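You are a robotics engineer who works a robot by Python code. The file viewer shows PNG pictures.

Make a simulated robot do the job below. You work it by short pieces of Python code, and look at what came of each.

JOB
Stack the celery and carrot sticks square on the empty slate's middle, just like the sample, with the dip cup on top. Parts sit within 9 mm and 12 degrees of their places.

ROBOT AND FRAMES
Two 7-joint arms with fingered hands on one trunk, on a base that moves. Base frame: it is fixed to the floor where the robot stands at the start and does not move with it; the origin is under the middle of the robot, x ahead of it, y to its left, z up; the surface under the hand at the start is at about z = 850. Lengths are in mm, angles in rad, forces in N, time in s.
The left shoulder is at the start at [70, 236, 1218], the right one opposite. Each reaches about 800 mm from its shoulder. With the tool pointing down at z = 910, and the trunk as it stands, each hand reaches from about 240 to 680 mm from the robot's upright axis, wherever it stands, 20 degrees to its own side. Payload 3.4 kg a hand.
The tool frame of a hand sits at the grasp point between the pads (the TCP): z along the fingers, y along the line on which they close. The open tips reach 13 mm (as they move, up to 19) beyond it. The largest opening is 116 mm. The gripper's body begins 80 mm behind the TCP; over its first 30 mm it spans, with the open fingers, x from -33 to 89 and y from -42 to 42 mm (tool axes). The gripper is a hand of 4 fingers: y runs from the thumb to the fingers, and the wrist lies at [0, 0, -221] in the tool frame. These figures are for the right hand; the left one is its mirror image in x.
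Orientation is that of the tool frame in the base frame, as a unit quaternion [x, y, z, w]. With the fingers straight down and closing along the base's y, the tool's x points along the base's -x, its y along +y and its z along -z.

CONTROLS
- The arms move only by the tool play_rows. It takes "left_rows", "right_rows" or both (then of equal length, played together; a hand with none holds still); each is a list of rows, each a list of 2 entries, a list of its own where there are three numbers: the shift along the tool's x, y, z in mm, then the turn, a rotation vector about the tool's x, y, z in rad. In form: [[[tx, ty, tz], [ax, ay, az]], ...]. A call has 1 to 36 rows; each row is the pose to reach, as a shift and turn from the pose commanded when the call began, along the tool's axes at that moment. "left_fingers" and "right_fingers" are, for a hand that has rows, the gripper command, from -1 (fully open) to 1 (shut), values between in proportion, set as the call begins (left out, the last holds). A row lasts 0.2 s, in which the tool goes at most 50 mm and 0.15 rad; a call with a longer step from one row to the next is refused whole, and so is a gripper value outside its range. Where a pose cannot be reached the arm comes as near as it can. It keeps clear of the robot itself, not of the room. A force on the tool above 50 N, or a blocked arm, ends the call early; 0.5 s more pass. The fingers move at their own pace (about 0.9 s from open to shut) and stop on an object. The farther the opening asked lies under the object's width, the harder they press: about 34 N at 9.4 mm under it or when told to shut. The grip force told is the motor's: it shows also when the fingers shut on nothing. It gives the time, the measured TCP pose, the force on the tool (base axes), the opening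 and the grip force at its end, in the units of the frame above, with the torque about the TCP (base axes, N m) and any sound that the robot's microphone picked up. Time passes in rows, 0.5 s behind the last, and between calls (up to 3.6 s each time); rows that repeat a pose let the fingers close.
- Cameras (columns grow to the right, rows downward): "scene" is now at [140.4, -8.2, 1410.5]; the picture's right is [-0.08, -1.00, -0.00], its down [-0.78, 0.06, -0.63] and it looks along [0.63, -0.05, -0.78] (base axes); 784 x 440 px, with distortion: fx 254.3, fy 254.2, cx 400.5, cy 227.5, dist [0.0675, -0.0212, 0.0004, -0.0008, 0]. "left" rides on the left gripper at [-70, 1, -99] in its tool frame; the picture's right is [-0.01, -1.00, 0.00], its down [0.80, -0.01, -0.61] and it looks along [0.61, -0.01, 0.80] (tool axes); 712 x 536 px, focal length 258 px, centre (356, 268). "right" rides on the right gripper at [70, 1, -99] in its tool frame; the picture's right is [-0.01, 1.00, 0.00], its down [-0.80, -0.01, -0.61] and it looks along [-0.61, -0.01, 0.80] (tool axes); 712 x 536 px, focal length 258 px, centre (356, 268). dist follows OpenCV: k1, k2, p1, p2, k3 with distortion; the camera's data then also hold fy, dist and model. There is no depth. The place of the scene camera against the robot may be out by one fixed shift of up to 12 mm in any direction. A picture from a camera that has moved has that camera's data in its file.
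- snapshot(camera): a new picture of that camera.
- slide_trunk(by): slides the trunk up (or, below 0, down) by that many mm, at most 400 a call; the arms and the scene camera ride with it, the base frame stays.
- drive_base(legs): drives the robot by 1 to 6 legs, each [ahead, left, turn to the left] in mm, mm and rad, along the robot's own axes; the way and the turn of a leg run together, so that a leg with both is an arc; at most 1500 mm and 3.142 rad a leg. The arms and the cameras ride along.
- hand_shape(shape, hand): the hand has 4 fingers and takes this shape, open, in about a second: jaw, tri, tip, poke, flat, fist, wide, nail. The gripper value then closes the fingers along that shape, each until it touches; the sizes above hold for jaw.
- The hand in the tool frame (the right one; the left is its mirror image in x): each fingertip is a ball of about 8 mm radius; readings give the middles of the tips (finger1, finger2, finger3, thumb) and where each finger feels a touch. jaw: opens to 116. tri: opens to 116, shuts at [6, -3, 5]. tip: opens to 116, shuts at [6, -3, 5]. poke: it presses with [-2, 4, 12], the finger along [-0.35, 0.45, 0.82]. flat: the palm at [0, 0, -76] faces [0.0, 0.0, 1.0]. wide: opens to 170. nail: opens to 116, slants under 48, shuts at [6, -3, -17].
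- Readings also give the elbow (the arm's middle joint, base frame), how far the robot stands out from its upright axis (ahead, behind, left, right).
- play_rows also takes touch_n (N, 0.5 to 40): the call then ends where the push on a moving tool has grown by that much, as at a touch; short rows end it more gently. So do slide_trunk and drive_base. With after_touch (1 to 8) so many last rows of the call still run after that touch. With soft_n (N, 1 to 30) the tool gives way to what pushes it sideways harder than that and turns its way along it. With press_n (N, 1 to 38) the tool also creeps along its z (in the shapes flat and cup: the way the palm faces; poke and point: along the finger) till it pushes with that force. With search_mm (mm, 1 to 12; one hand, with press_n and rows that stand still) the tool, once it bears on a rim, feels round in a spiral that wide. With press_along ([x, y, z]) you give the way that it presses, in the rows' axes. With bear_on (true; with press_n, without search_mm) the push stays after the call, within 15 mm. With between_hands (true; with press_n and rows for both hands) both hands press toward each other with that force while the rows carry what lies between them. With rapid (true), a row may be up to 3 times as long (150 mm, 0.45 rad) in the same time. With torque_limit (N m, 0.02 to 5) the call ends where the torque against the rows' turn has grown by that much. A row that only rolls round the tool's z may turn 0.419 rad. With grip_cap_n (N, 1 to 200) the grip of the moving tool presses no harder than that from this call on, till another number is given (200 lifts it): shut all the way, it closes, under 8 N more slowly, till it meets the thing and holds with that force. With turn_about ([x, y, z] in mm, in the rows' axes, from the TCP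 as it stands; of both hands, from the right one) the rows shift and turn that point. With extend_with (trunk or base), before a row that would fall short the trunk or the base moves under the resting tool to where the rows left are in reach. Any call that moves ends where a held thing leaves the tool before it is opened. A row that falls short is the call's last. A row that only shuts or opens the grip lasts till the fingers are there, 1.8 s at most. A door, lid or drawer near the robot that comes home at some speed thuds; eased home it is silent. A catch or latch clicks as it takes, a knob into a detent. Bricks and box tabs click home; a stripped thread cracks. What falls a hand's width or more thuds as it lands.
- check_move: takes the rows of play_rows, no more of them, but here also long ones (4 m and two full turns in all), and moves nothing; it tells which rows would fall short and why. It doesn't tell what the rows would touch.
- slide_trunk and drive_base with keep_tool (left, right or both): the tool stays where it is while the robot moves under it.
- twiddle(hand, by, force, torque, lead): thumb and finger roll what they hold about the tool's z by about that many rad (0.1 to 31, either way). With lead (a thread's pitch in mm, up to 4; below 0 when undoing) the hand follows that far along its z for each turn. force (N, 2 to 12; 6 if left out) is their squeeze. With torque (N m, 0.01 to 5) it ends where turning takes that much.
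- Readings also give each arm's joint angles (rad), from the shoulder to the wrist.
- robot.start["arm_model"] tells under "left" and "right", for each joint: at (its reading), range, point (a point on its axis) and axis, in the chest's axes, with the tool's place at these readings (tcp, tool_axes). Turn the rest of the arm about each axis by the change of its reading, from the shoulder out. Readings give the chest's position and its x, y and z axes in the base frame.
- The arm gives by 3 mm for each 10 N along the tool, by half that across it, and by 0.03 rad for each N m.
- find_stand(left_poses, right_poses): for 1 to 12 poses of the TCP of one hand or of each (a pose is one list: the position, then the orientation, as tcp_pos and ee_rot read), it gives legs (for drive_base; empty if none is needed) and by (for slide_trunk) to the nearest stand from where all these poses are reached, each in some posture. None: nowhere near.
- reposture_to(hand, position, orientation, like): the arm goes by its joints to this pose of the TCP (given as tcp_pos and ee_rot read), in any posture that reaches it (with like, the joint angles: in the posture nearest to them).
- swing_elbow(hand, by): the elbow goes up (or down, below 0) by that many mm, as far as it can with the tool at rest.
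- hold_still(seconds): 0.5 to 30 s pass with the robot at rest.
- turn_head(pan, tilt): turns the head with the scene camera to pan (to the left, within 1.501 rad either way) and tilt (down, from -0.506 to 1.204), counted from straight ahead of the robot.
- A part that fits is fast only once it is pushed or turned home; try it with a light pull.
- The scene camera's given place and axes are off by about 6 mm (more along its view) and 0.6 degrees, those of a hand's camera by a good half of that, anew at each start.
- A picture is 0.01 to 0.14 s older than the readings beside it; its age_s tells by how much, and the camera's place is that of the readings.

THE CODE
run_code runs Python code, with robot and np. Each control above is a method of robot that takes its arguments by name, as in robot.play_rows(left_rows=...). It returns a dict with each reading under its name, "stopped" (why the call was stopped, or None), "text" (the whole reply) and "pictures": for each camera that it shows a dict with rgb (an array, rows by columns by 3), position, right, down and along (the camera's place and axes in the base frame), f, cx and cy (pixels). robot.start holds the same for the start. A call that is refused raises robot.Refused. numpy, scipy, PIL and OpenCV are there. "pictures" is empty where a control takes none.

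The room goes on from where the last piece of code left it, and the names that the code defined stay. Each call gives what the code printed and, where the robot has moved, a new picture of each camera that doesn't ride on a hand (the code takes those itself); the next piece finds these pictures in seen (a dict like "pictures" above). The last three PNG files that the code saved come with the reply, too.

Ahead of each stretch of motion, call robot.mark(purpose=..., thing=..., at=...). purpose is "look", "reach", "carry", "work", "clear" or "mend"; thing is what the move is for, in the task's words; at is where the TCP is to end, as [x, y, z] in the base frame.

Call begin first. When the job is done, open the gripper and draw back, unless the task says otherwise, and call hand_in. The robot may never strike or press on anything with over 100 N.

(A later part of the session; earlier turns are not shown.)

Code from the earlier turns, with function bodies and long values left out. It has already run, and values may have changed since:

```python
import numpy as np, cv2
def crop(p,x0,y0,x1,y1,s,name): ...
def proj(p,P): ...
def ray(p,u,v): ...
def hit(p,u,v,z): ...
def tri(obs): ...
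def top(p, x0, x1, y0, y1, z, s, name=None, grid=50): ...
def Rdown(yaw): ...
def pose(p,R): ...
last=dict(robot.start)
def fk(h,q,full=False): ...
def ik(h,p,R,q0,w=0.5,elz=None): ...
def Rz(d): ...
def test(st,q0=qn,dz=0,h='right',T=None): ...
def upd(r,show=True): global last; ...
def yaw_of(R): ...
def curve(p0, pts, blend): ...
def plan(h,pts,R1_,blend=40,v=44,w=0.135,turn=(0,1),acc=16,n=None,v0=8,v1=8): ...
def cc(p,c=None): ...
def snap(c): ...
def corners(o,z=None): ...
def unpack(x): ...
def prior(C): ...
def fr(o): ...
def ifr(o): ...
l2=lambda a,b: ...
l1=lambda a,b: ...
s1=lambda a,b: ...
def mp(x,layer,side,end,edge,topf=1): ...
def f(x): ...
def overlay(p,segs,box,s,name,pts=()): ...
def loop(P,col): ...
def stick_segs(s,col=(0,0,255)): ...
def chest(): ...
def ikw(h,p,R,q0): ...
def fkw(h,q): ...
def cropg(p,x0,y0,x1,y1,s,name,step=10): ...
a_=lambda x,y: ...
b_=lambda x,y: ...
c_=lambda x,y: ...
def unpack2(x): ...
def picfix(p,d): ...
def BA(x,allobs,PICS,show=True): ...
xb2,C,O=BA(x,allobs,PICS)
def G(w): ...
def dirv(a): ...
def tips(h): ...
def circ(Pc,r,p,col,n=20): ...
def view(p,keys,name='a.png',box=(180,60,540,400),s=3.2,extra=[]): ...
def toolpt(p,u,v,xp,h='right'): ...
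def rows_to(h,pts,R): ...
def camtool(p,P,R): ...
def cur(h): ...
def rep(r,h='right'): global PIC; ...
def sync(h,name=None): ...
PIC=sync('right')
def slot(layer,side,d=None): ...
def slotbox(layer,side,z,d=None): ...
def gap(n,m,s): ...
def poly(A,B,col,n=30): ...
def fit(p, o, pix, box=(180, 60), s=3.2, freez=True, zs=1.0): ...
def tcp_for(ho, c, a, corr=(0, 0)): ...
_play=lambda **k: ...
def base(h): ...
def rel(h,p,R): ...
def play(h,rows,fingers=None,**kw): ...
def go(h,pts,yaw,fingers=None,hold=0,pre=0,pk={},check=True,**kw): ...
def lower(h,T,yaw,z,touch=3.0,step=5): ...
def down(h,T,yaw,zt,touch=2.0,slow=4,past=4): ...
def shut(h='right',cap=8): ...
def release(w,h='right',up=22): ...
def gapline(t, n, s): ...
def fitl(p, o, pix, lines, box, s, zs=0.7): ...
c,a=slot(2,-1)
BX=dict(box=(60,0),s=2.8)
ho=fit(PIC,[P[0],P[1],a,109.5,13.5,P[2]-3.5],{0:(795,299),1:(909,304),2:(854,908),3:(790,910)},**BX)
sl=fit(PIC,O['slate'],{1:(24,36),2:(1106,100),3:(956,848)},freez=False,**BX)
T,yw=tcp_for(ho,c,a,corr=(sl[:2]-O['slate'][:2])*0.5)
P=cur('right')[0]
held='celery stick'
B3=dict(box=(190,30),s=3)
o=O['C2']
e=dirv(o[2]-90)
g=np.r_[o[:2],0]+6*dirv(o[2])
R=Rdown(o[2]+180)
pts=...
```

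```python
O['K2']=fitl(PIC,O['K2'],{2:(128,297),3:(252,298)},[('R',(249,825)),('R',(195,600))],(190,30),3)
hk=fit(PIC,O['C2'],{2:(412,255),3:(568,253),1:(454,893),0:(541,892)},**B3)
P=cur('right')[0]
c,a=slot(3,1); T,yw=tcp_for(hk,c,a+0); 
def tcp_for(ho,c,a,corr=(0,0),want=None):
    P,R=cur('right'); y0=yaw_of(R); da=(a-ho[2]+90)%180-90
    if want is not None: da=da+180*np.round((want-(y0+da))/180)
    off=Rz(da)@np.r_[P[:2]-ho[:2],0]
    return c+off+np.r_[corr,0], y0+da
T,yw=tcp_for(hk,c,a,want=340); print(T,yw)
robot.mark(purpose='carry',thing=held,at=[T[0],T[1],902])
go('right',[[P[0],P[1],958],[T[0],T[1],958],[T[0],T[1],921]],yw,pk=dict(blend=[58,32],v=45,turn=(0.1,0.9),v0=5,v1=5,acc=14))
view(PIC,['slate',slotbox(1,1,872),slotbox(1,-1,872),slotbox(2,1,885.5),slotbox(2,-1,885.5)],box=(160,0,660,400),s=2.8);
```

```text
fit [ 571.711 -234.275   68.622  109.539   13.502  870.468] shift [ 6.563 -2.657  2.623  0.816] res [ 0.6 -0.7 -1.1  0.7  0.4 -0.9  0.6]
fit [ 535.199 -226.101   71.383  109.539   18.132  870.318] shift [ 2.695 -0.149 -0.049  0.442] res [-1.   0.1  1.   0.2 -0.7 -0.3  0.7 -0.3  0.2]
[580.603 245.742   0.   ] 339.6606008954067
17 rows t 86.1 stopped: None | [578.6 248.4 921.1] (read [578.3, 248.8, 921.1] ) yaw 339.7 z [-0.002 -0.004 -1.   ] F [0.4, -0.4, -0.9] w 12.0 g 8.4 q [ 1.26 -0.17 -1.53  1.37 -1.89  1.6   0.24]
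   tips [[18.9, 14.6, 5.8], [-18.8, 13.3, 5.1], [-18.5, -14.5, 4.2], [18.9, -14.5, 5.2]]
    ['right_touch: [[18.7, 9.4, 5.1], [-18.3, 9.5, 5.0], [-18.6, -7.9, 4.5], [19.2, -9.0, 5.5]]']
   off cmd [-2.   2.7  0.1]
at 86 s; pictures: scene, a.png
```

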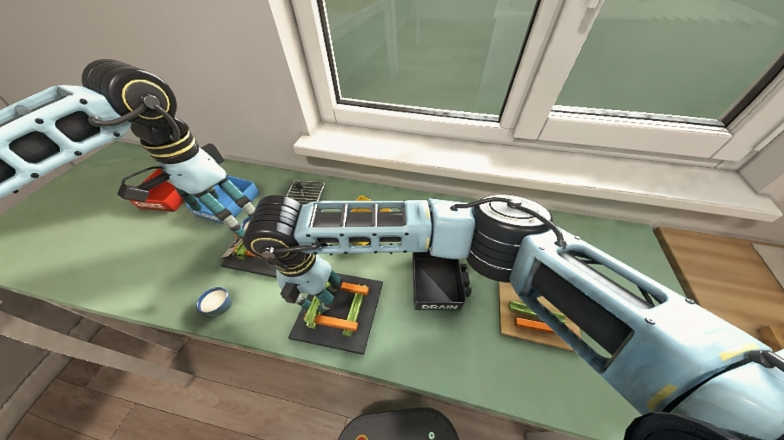

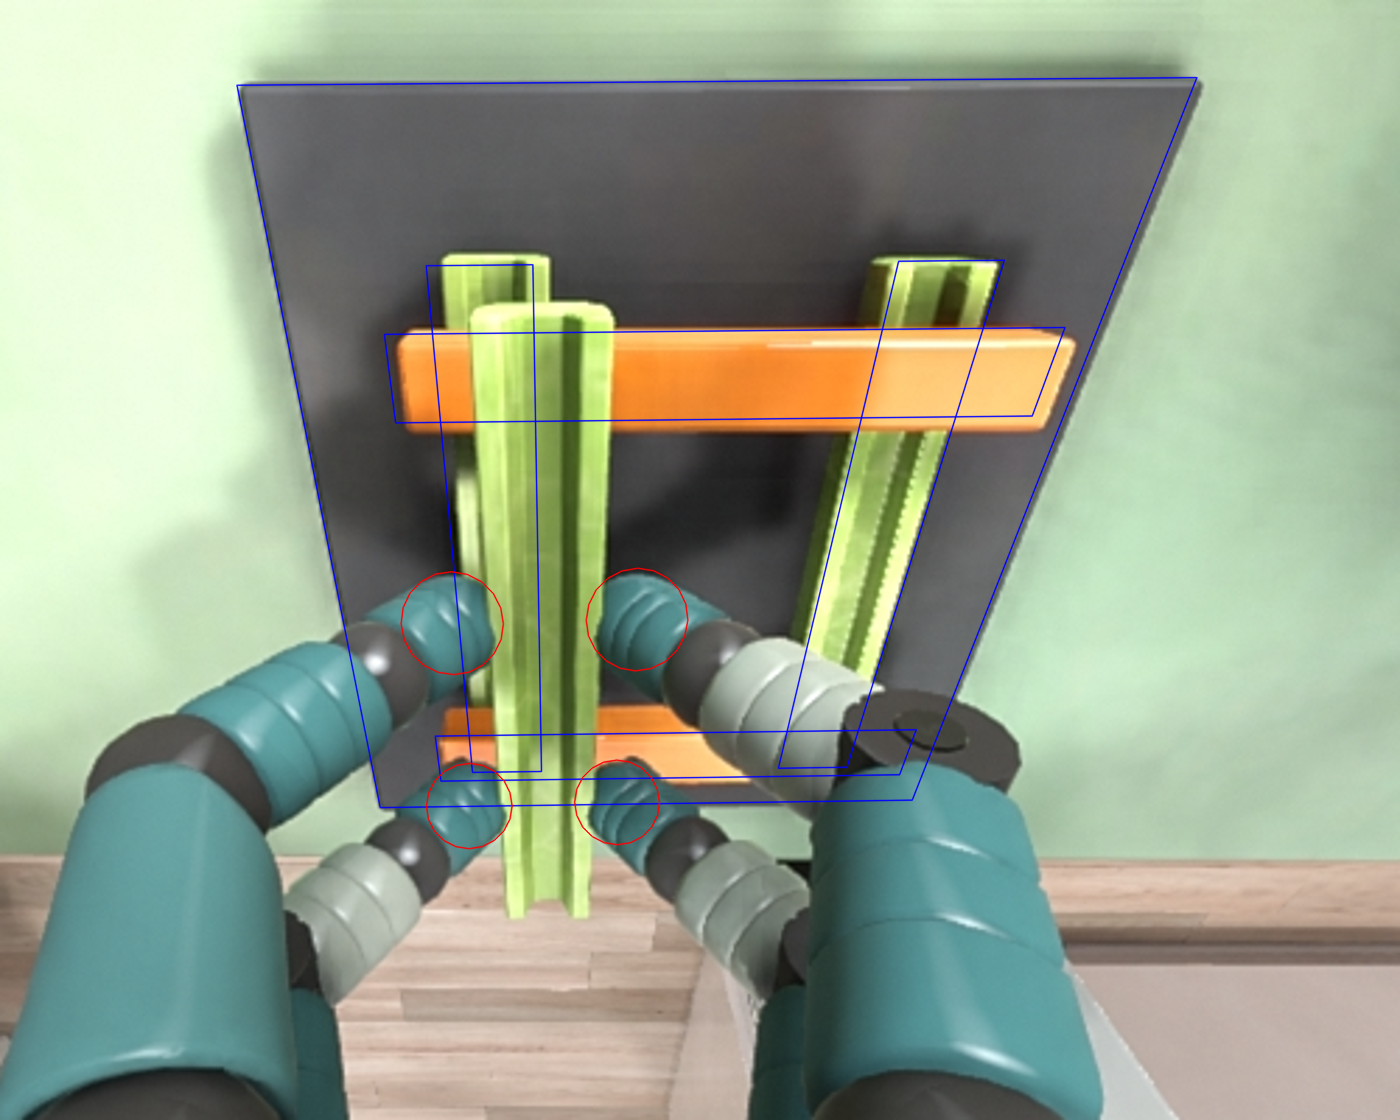

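```python
BX=dict(box=(160,0),s=2.8)
P,R=cur('right')
ho=fit(PIC,[P[0],P[1],a,109.5,18.1,P[2]-3],{0:(470,321),1:(615,320),2:(589,918),3:(508,919)},**BX)
sl=fit(PIC,O['slate'],{0:(240,87),1:(1201,82),3:(383,807)},freez=False,**BX)
T,yw=tcp_for(ho,c,a,corr=(sl[:2]-O['slate'][:2])*0.5); print(T,yw)
r=down('right',T,yw,901)
view(PIC,['slate',slotbox(3,1,899.5)],box=(160,0,660,400),s=2.8);
```

```text
fit [583.868 246.315 -20.357 109.5    18.1   918.339] shift [ 5.243 -2.109 -0.054  0.229] res [-0.9  0.2  1.   0.1  0.8 -0.3 -0.8 -0.3  0.1]
fit [575.616 217.031 -20.39  157.994 157.994 858.225] shift [-0.499 -0.452 -0.087  0.   ] res [ 0.6 -0.1 -0.4 -0.3 -0.4  0.4  0. ]
[580.336 245.621   0.   ] 339.7286843100492
t 88.0 stopped: stopped in row 7 (right hand): the force on the tool changed by as much as was asked; the commanded pose now lies on the row's line, as far along as the tool got | [579.5 246.  902.6] (read [579.4, 246.4, 902.4] ) yaw 339.6 z [-0.002  0.001 -1.   ] F [0.5, 0.0, 2.1] w 12.0 g 8.1 q [ 1.24 -0.16 -1.56  1.36 -1.91  1.57  0.23]
   tips [[18.9, 14.6, 5.8], [-18.8, 13.3, 5.1], [-18.5, -14.5, 4.2], [18.9, -14.5, 5.2]]
    ['right_touch: [[18.6, 9.1, 3.8], [-18.7, 8.9, 4.9], [-19.0, -9.3, 4.9], [19.2, -8.8, 4.6]]']
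at 88 s; pictures: scene, a.png
```

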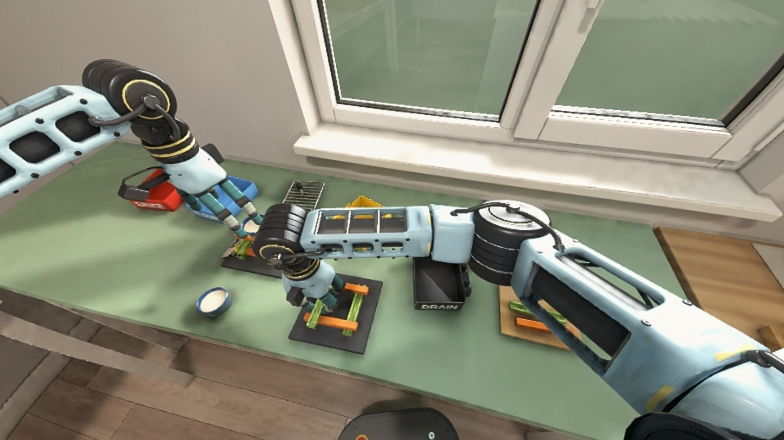

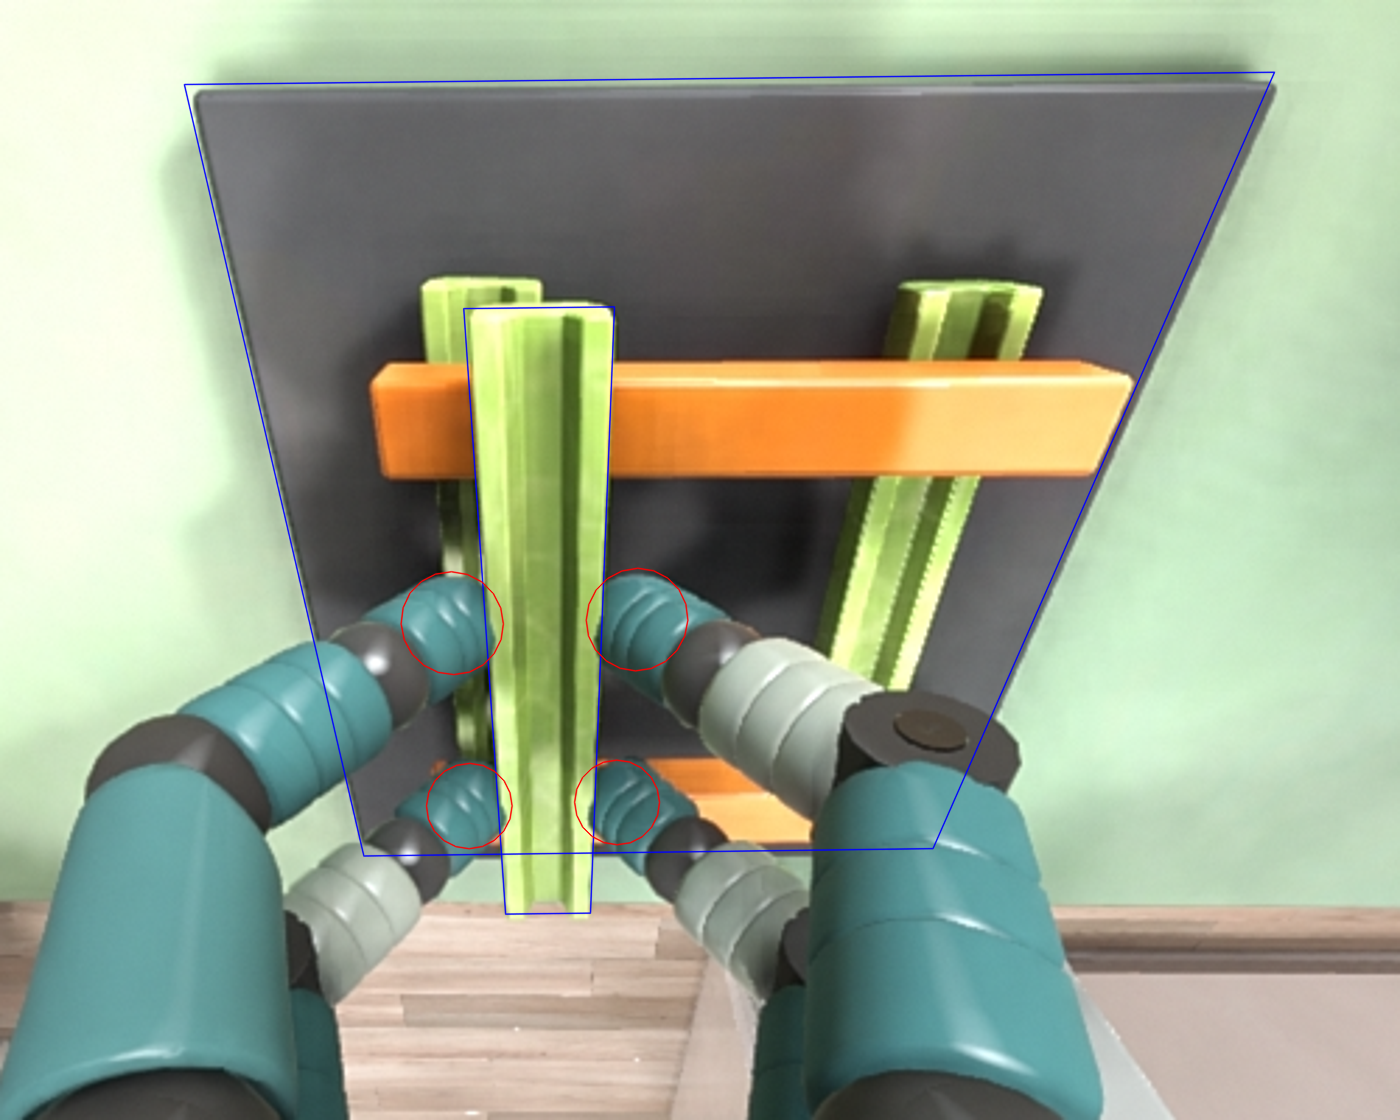

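```python
release(24)
view(PIC,['slate',slotbox(3,1,899.5)],box=(160,0,660,400),s=2,name='b.png');
P=cur('right')[0]
m,e,am=gapline('C1','K1',8); g=m+e*20
robot.mark(purpose='reach',thing=held,at=[g[0],g[1],874])
go('right',[[P[0],P[1],952],g+[0,0,948],g+[0,0,894]],am+180,pk=dict(blend=[30,45],v=45,turn=(0.1,0.88),v0=5,v1=5,acc=14))
view(PIC,['K2','C1','K1'],box=(190,30,650,400),s=3);
```

```text
t 89.7 stopped: None | [580.2 245.1 901.8] (read [580.1, 245.2, 901.3] ) yaw 339.5 z [-0.    -0.001 -1.   ] F [0.1, -0.4, 0.1] w 21.4 g 0.1 q [ 1.24 -0.16 -1.56  1.37 -1.91  1.57  0.23]
   tips [[19.4, 20.0, 5.2], [-19.5, 19.6, 5.0], [-19.0, -20.1, 4.5], [19.2, -20.5, 5.9]]
   off cmd [ 0.8 -0.9 -0.8]
18 rows t 94.4 stopped: None | [ 508.3 -202.4  892.5] (read [508.5, -200.7, 892.1] ) yaw 247.6 z [ 0.  0. -1.] F [0.3, 0.3, 0.5] w 21.7 g 0.0 q [ 0.92  1.52 -1.32  2.31 -1.87  1.3   1.15]
   tips [[19.4, 20.0, 5.2], [-19.5, 19.6, 5.0], [-19.0, -20.1, 4.5], [19.2, -20.5, 5.9]]
   off cmd [ 1.2 -1.6 -1.5]
at 94 s; pictures: scene, b.png, a.png
```

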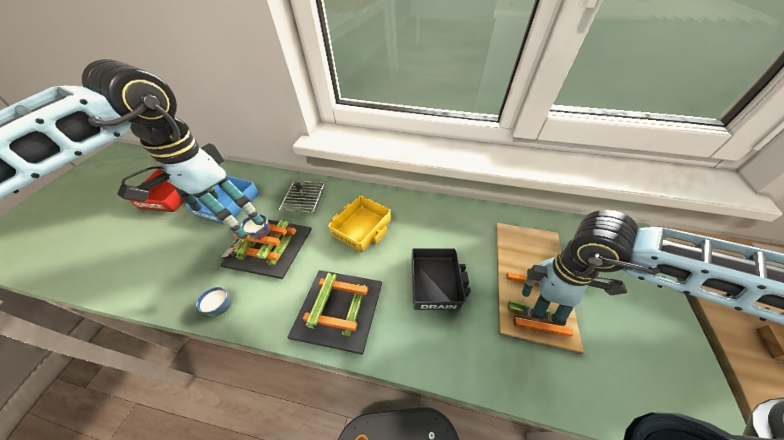

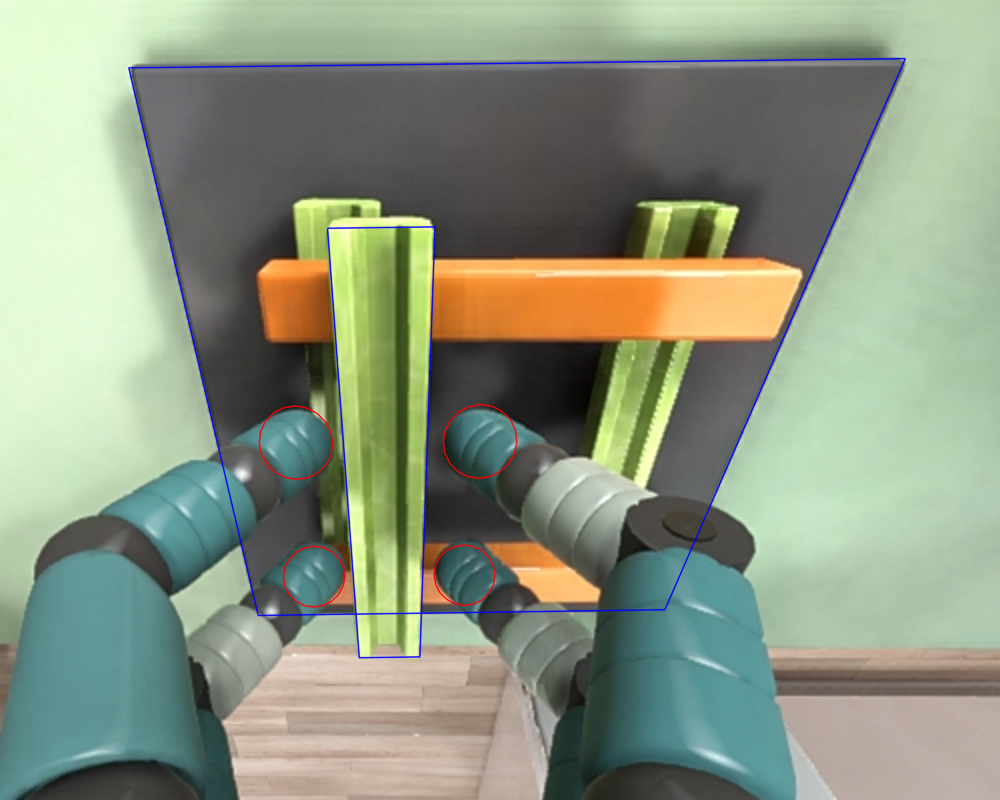

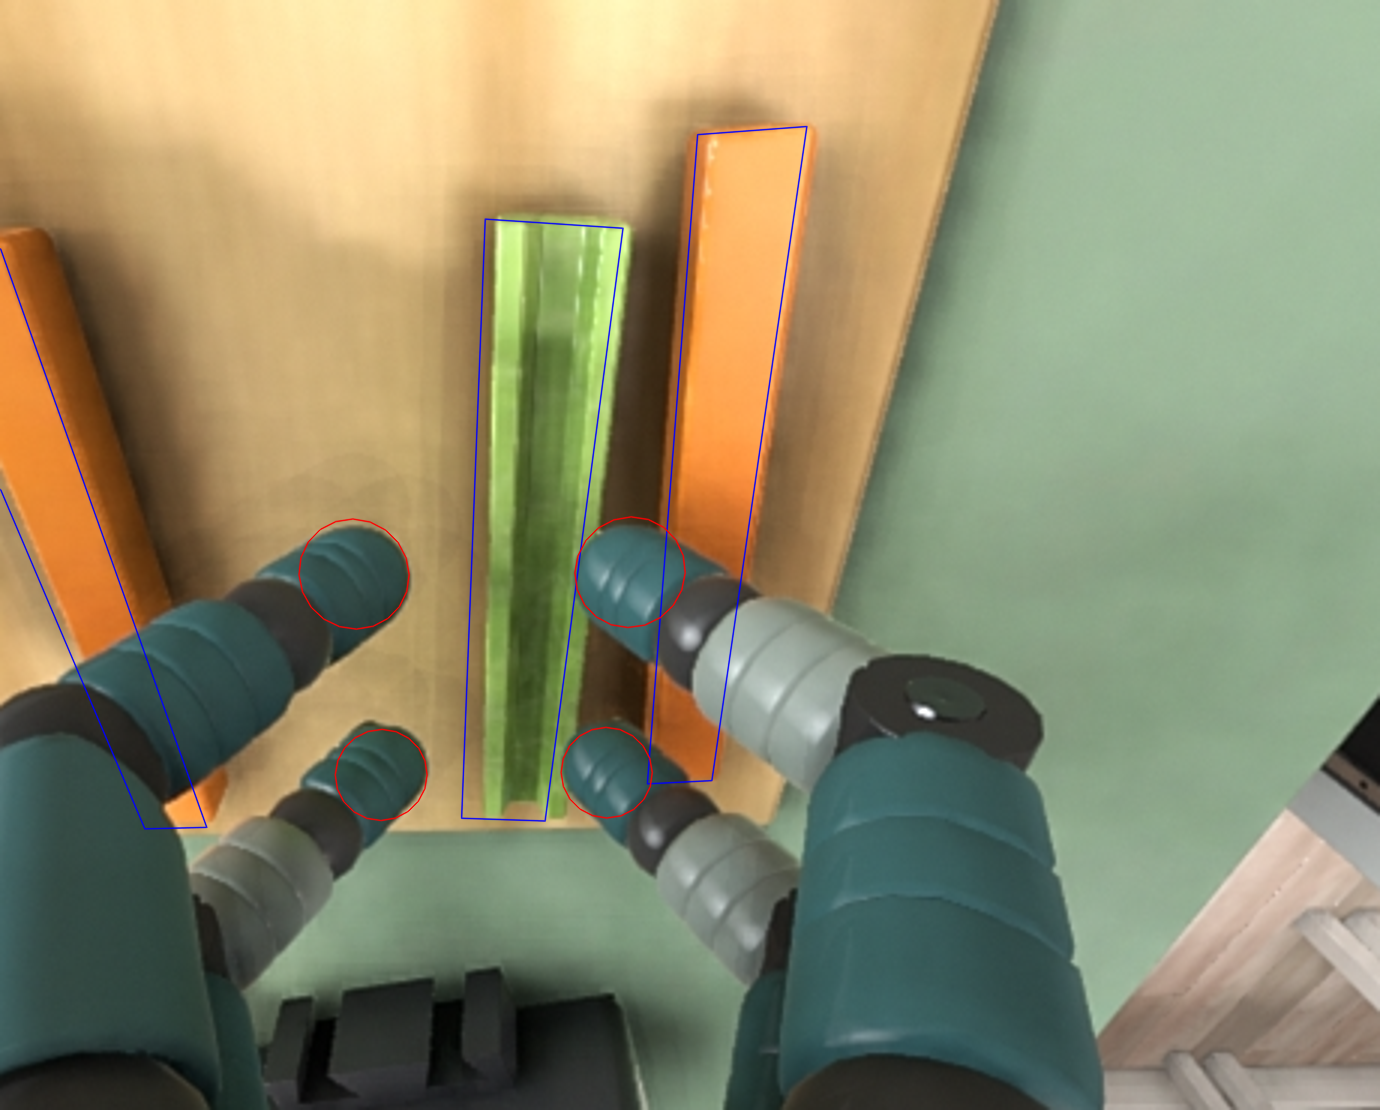

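```python
O['C1']=fit(PIC,O['C1'],{2:(495,222),3:(633,228),1:(485,815),0:(566,818)},**B3)
O['K1']=fitl(PIC,O['K1'],{2:(708,135),3:(817,127),0:(718,782)},[('R',(673,520))],(190,30),3)
print([round(gap('C1','K1',s),1) for s in (-19,-11,-5,0,19,27,33,38,50)])
```

```text
fit [ 498.299 -205.412   65.763  109.539   18.132  869.542] shift [-2.735  1.47   1.777 -1.137] res [ 0.3  0.3 -0.2 -0.4 -0.4  0.5  0.3 -0.2 -0.6]
fit [ 468.024 -203.544   70.553  109.539   13.502  870.013] shift [-0.99   0.463 -0.083  0.268] res [-0.2 -0.  -0.1  0.  -0.3 -0.1 -0.6  0.2]
[np.float64(11.8), np.float64(12.4), np.float64(12.9), np.float64(13.4), np.float64(14.9), np.float64(15.6), np.float64(16.1), np.float64(16.5), np.float64(17.5)]
at 94 s; pictures: none, as the robot has not moved
```

```python
m,e,am=gapline('C1','K1',8); g=m+e*19.8; R=Rdown(am+180)
pts=[g+[0,0,z]+e*d for z,d in [(889,0),(885.5,0),(883,0),(881.3,0),(880.2,1.0),(879.2,2.7),(878.2,4.5),(877.1,6),(875.8,6.5),(874.6,5.5),(873.4,4)]]
play('right',[rel('right',p,R) for p in pts],touch_n=3.5)
view(PIC,['K2','C1','K1'],box=(190,30,650,400),s=2.5,name='b.png');
if cur('right')[0][2]<875.5 and not last['stopped']:
    shut(); view(PIC,['K2','C1','K1'],box=(190,30,650,400),s=3);
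```

```text
t 97.1 stopped: None | [ 510.7 -202.1  872.8] (read [510.7, -200.9, 873.4] ) yaw 248.1 z [-0.001  0.    -1.   ] F [-0.5, -0.4, -0.3] w 22.5 g 0.1 q [ 0.89  1.48 -1.34  2.27 -1.92  1.27  1.15]
   tips [[19.0, 20.2, 4.4], [-19.5, 19.6, 5.0], [-19.0, -20.1, 4.5], [19.2, -20.5, 5.9]]
   off cmd [ 2.  -1.1 -0.6]
t 98.0 stopped: None | [ 510.7 -202.   872.6] (read [510.7, -200.8, 873.2] ) yaw 248.0 z [-0.002  0.001 -1.   ] F [-0.5, -0.7, 0.2] w 12.0 g 8.2 q [ 0.89  1.48 -1.34  2.27 -1.92  1.27  1.15]
   tips [[19.1, 16.4, 5.0], [-19.8, 14.0, 5.8], [-19.1, -14.9, 4.6], [19.0, -13.0, 5.1]]
    ['right_touch: [[19.3, 10.0, 3.9], [-18.0, 8.8, 4.5], [-18.8, -9.0, 4.8], [18.6, -6.6, 4.6]]']
   off cmd [ 1.1 -0.5 -0.5]
at 98 s; pictures: scene, b.png, a.png
```

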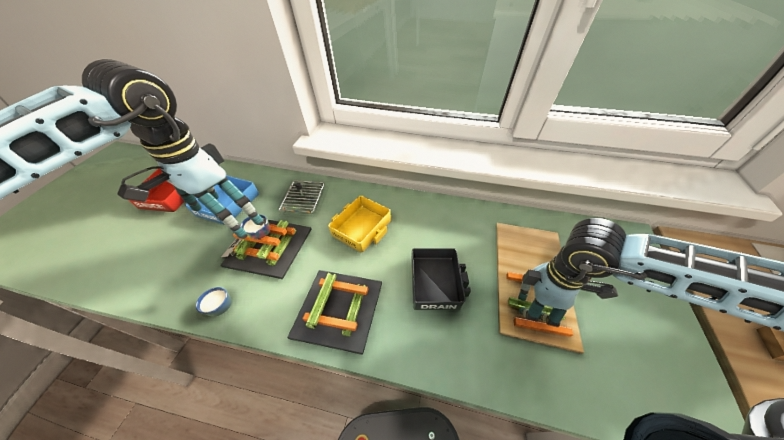

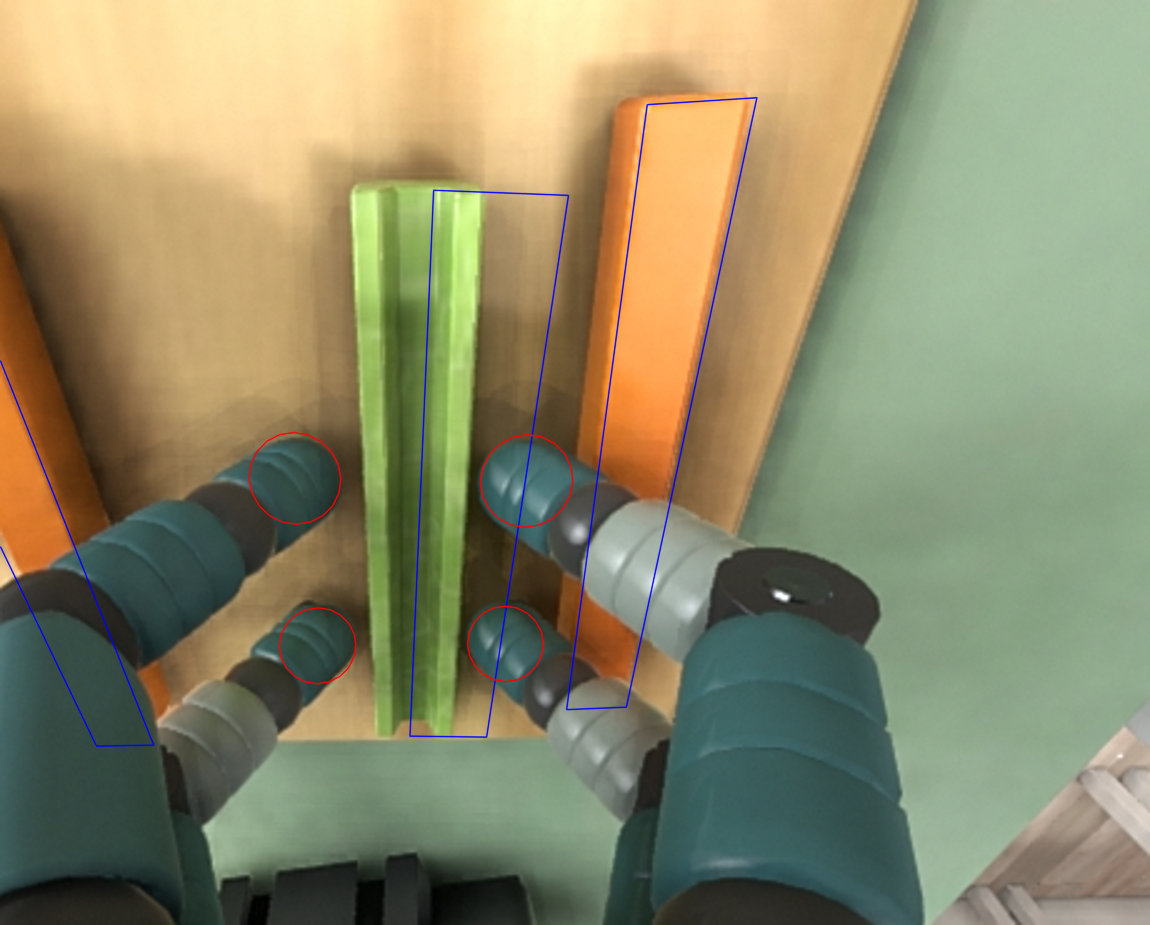

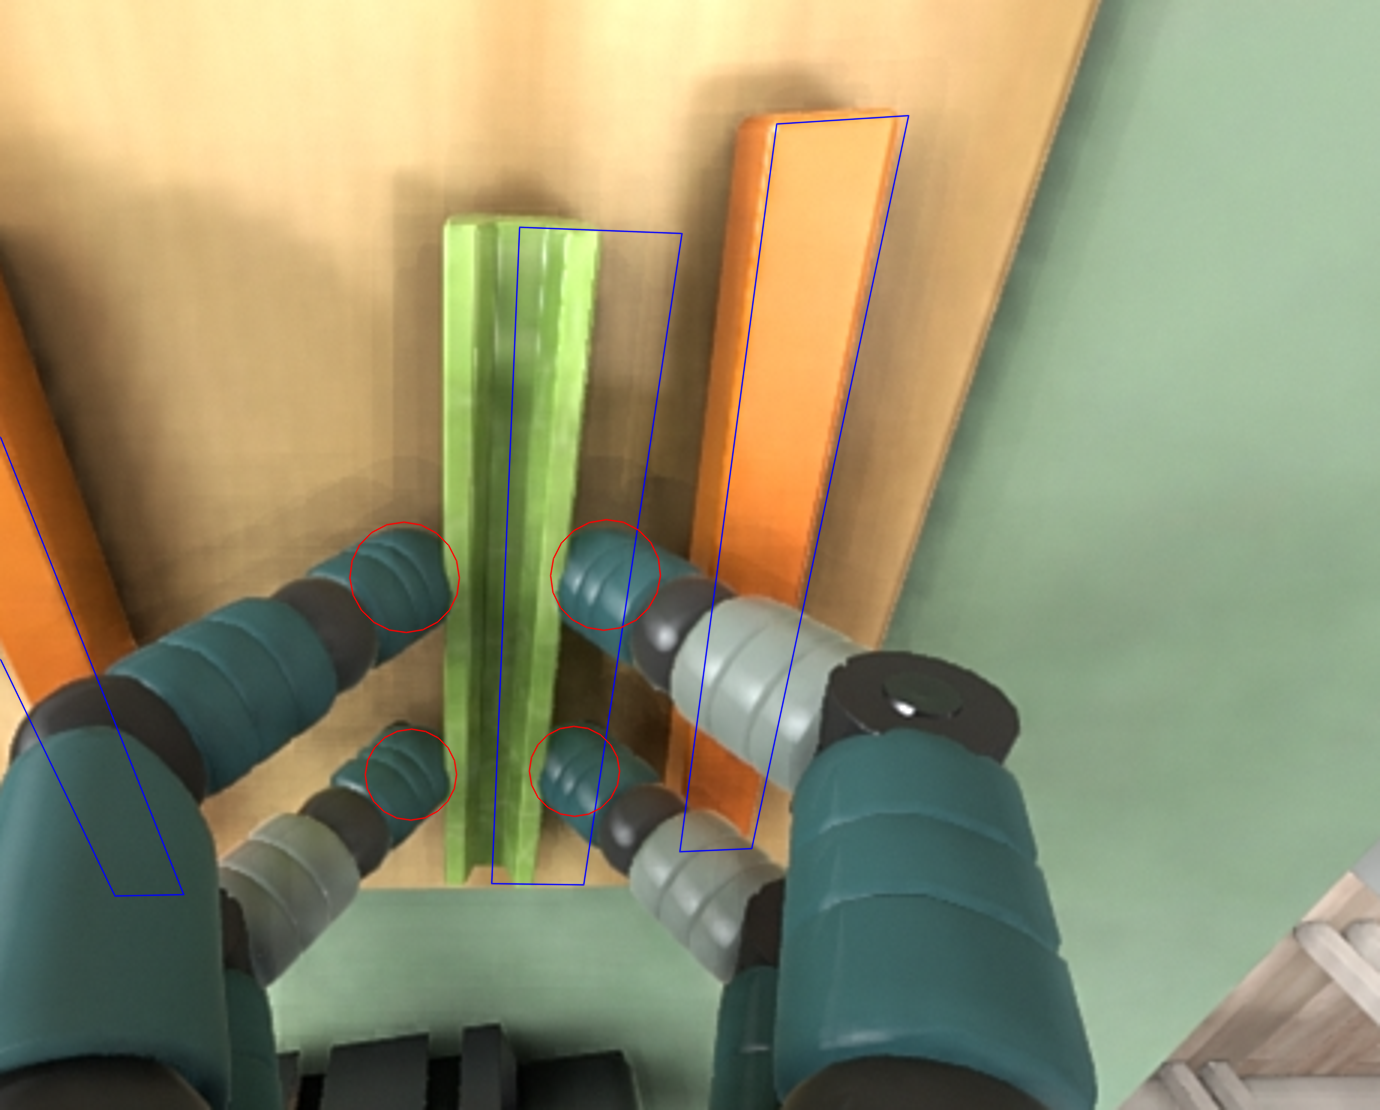

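```python
hk=fit(PIC,O['C1'],{2:(444,226),3:(601,231),1:(446,884),0:(533,884)},**B3)
P=cur('right')[0]
c,a=slot(3,-1); T,yw=tcp_for(hk,c,a,want=340); print(T,yw)
robot.mark(purpose='carry',thing=held,at=[T[0],T[1],902])
go('right',[[P[0],P[1],958],[T[0],T[1],958],[T[0],T[1],921]],yw,pk=dict(blend=[58,32],v=45,turn=(0.1,0.9),v0=5,v1=5,acc=14))
view(PIC,['slate',slotbox(3,1,899.5),slotbox(2,1,885.5),slotbox(2,-1,885.5)],box=(80,0,580,400),s=2.8);
```

```text
fit [ 506.645 -208.991   65.381  109.539   18.132  869.326] shift [ 8.346 -3.579 -0.382 -0.216] res [-1.  -0.3  0.9  0.6 -0.8 -0.5  0.9  0.  -0.1]
[559.131 194.738   0.   ] 342.3595832003101
17 rows t 102.9 stopped: None | [559.  195.8 920. ] (read [559.2, 196.3, 919.5] ) yaw 342.3 z [-0.     0.001 -1.   ] F [0.4, 0.3, 0.0] w 12.2 g 7.5 q [ 1.23  0.04 -1.52  1.67 -1.91  1.64  0.27]
   tips [[18.4, 15.6, 4.4], [-19.8, 14.0, 5.8], [-19.1, -14.2, 4.0], [18.9, -12.8, 4.4]]
    ['right_touch: [[18.4, 10.1, 3.8], [-17.9, 8.7, 5.0], [-19.2, -9.8, 5.3], [17.9, -8.3, 4.6]]']
   off cmd [-0.2  1.  -1. ]
at 103 s; pictures: scene, a.png
```

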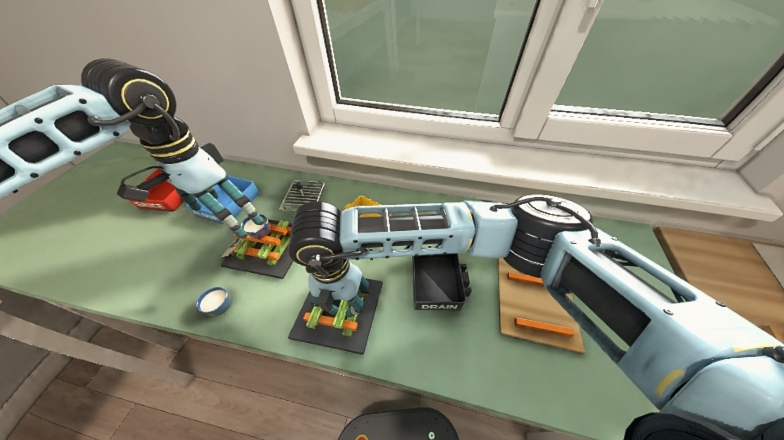

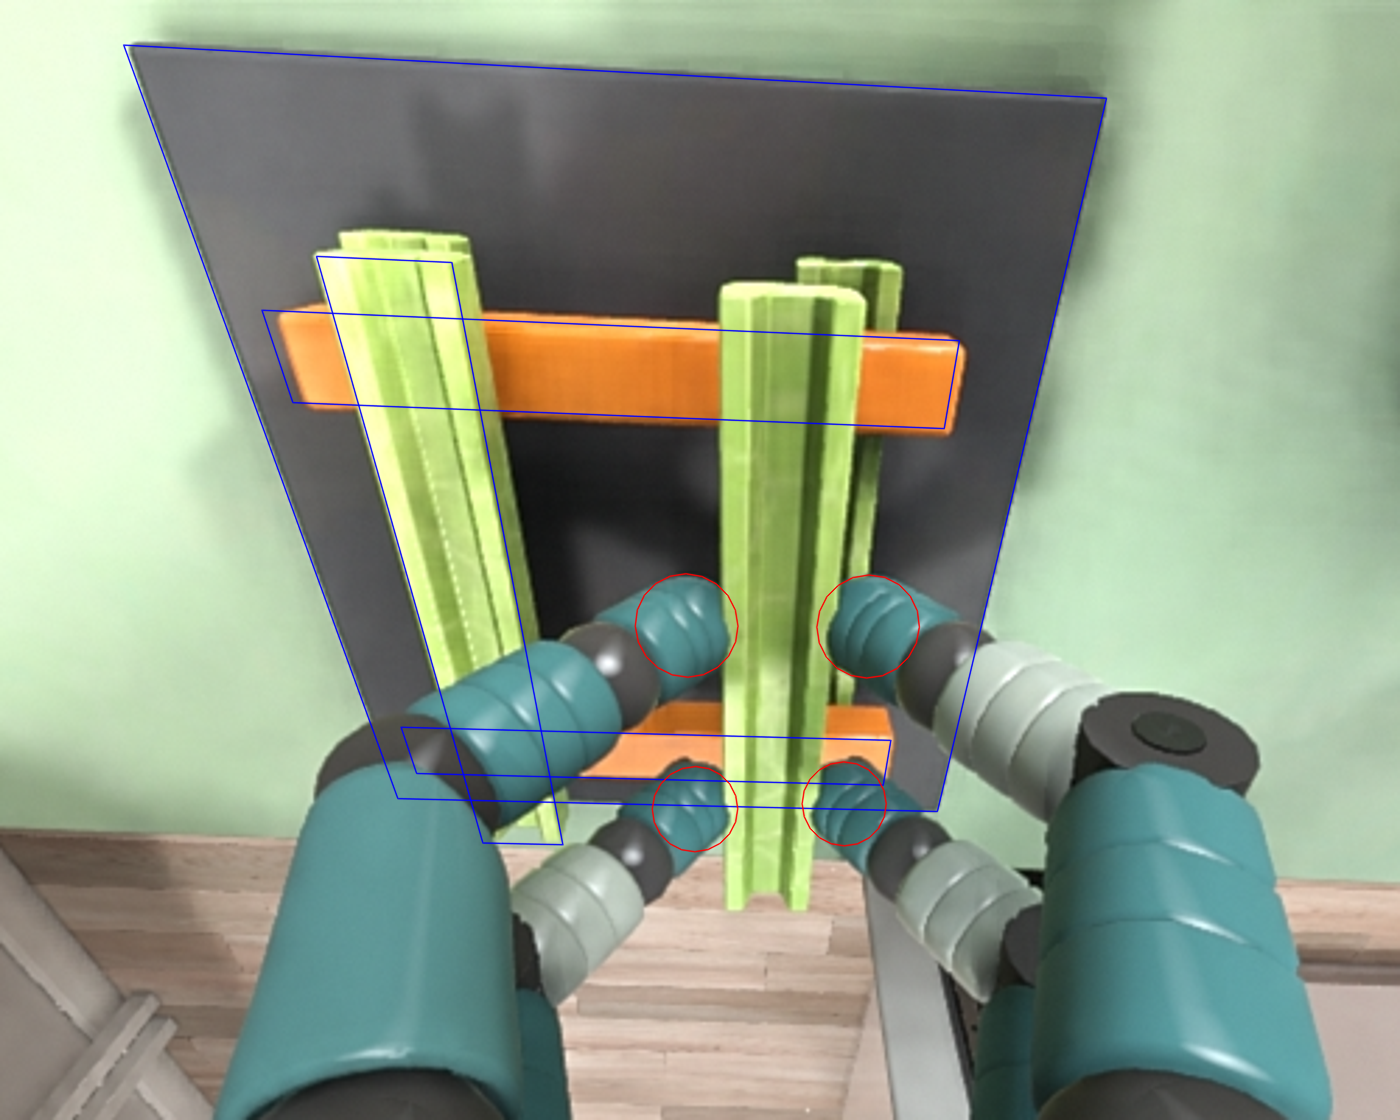

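```python
BX=dict(box=(80,0),s=2.8)
P,R=cur('right')
ho=fit(PIC,[P[0],P[1],a,109.5,18.1,P[2]-3],{0:(719,296),1:(866,303),2:(809,911),3:(726,910)},**BX)
T,yw=tcp_for(ho,c,a); print(T,yw)
r=down('right',T,yw,900.5)
view(PIC,['slate',slotbox(3,1,899.5),slotbox(3,-1,899.5)],box=(80,0,580,400),s=2.8);
```

```text
fit [566.026 192.244 -19.904 109.5    18.1   916.917] shift [ 7.072 -3.506  0.399 -0.047] res [-0.9  0.4  0.9 -0.1  0.5 -0.2 -0.6 -0.3 -0. ]
[559.352 194.778   0.   ] 341.9192125411713
t 105.2 stopped: stopped in row 9 (right hand): the force on the tool changed by as much as was asked; the commanded pose now lies on the row's line, as far along as the tool got | [560.6 194.1 902.7] (read [560.5, 193.4, 902.4] ) yaw 341.9 z [-0.001 -0.    -1.   ] F [0.3, -0.2, 0.1] w 11.5 g 7.8 q [ 1.21  0.04 -1.55  1.65 -1.93  1.6   0.26]
   tips [[18.7, 15.0, 3.6], [-19.8, 14.0, 5.8], [-19.1, -14.2, 4.0], [19.4, -13.3, 5.1]]
    ['right_touch: [[18.9, 10.1, 3.8], [-18.1, 7.8, 5.0], [-18.8, -8.9, 4.7], [17.5, -7.9, 4.7]]']
at 105 s; pictures: scene, a.png
```

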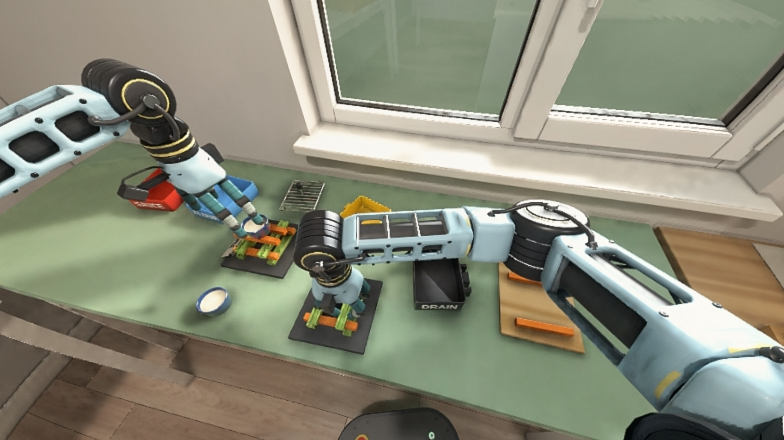

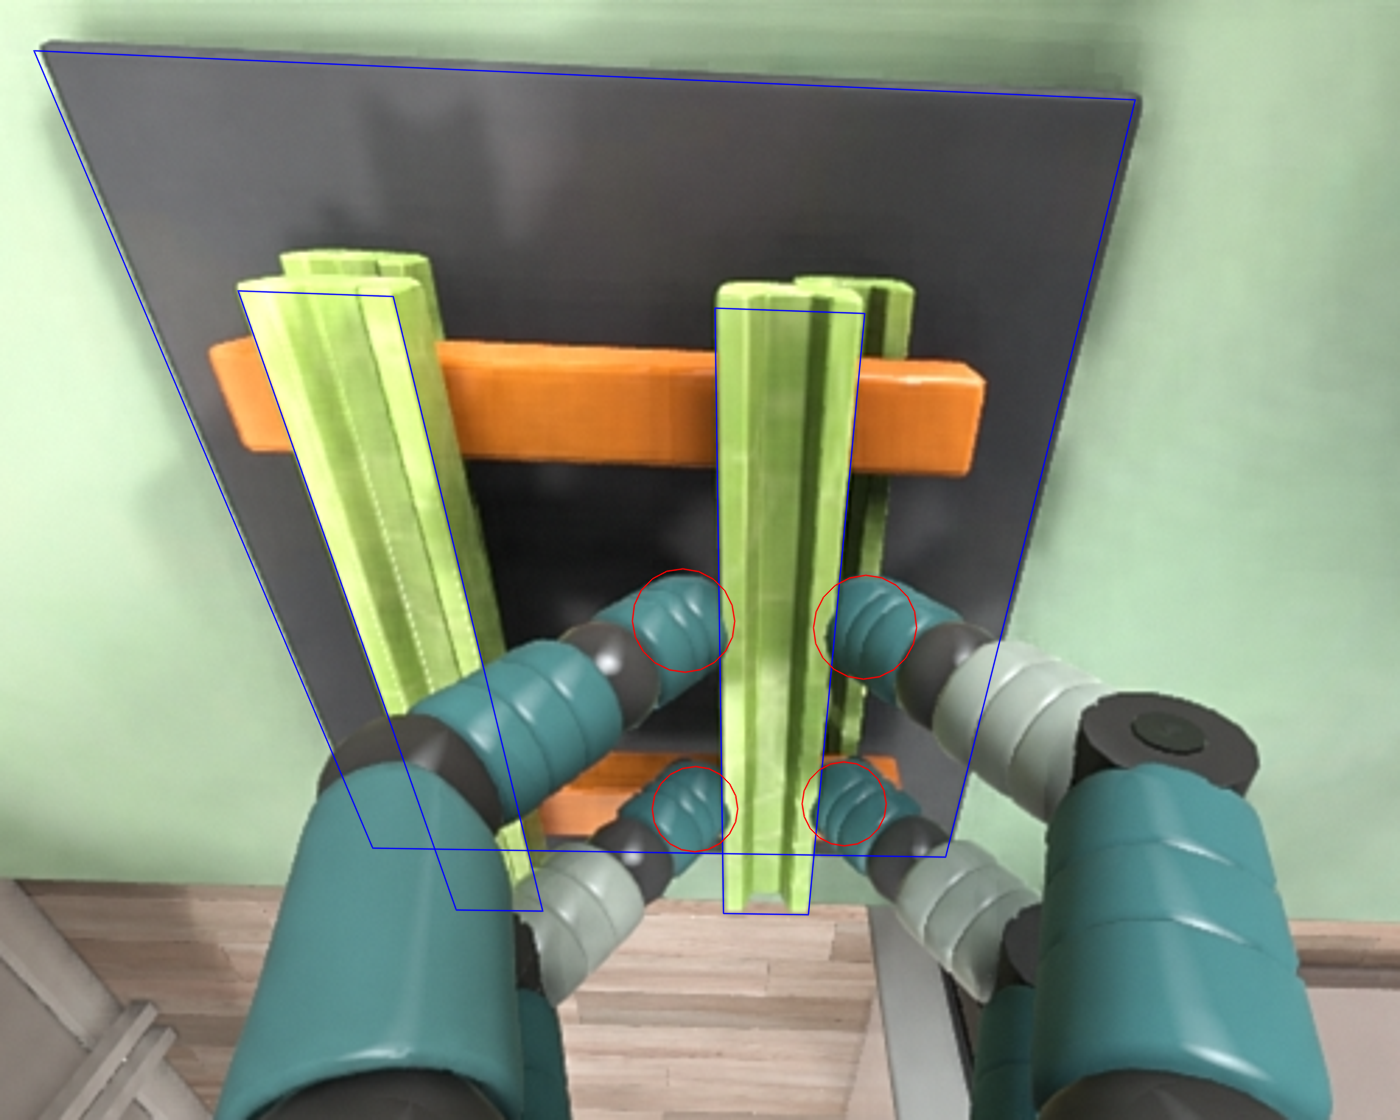

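```python
release(25)
view(PIC,['slate',slotbox(3,1,899.5),slotbox(3,-1,899.5)],box=(80,0,580,400),s=2,name='b.png');
P=cur('right')[0]
o=O['K2']; g=np.r_[o[:2],0]
held='carrot stick'
robot.mark(purpose='reach',thing=held,at=[g[0],g[1],874])
go('right',[[P[0],P[1],952],g+[0,0,948],g+[0,0,895]],o[2]+180,pk=dict(blend=[30,45],v=45,turn=(0.1,0.88),v0=5,v1=5,acc=14))
view(PIC,['K2','K1'],box=(190,30,650,400),s=3);
```

```text
t 106.2 stopped: None | [561.  194.2 902.3] (read [561.0, 193.5, 901.9] ) yaw 341.9 z [-0.001 -0.    -1.   ] F [-0.9, 0.1, -0.1] w 24.3 g 0.1 q [ 1.21  0.04 -1.55  1.64 -1.93  1.6   0.26]
   tips [[18.8, 21.1, 4.9], [-19.2, 21.2, 4.7], [-19.5, -20.3, 5.5], [18.2, -20.5, 4.6]]
   off cmd [ 0.5  0.2 -0.5]
18 rows t 111.2 stopped: None | [ 570.2 -234.   895.5] (read [570.3, -232.7, 896.0] ) yaw 248.7 z [-0.001  0.    -1.   ] F [0.1, -0.5, -0.6] w 24.3 g 0.0 q [ 0.96  1.39 -1.25  2.04 -1.8   1.37  0.97]
   tips [[18.8, 21.1, 4.9], [-19.2, 21.2, 4.7], [-19.5, -20.3, 5.5], [18.2, -20.5, 4.6]]
   off cmd [-1.5  0.3  0.5]
at 111 s; pictures: scene, b.png, a.png
```

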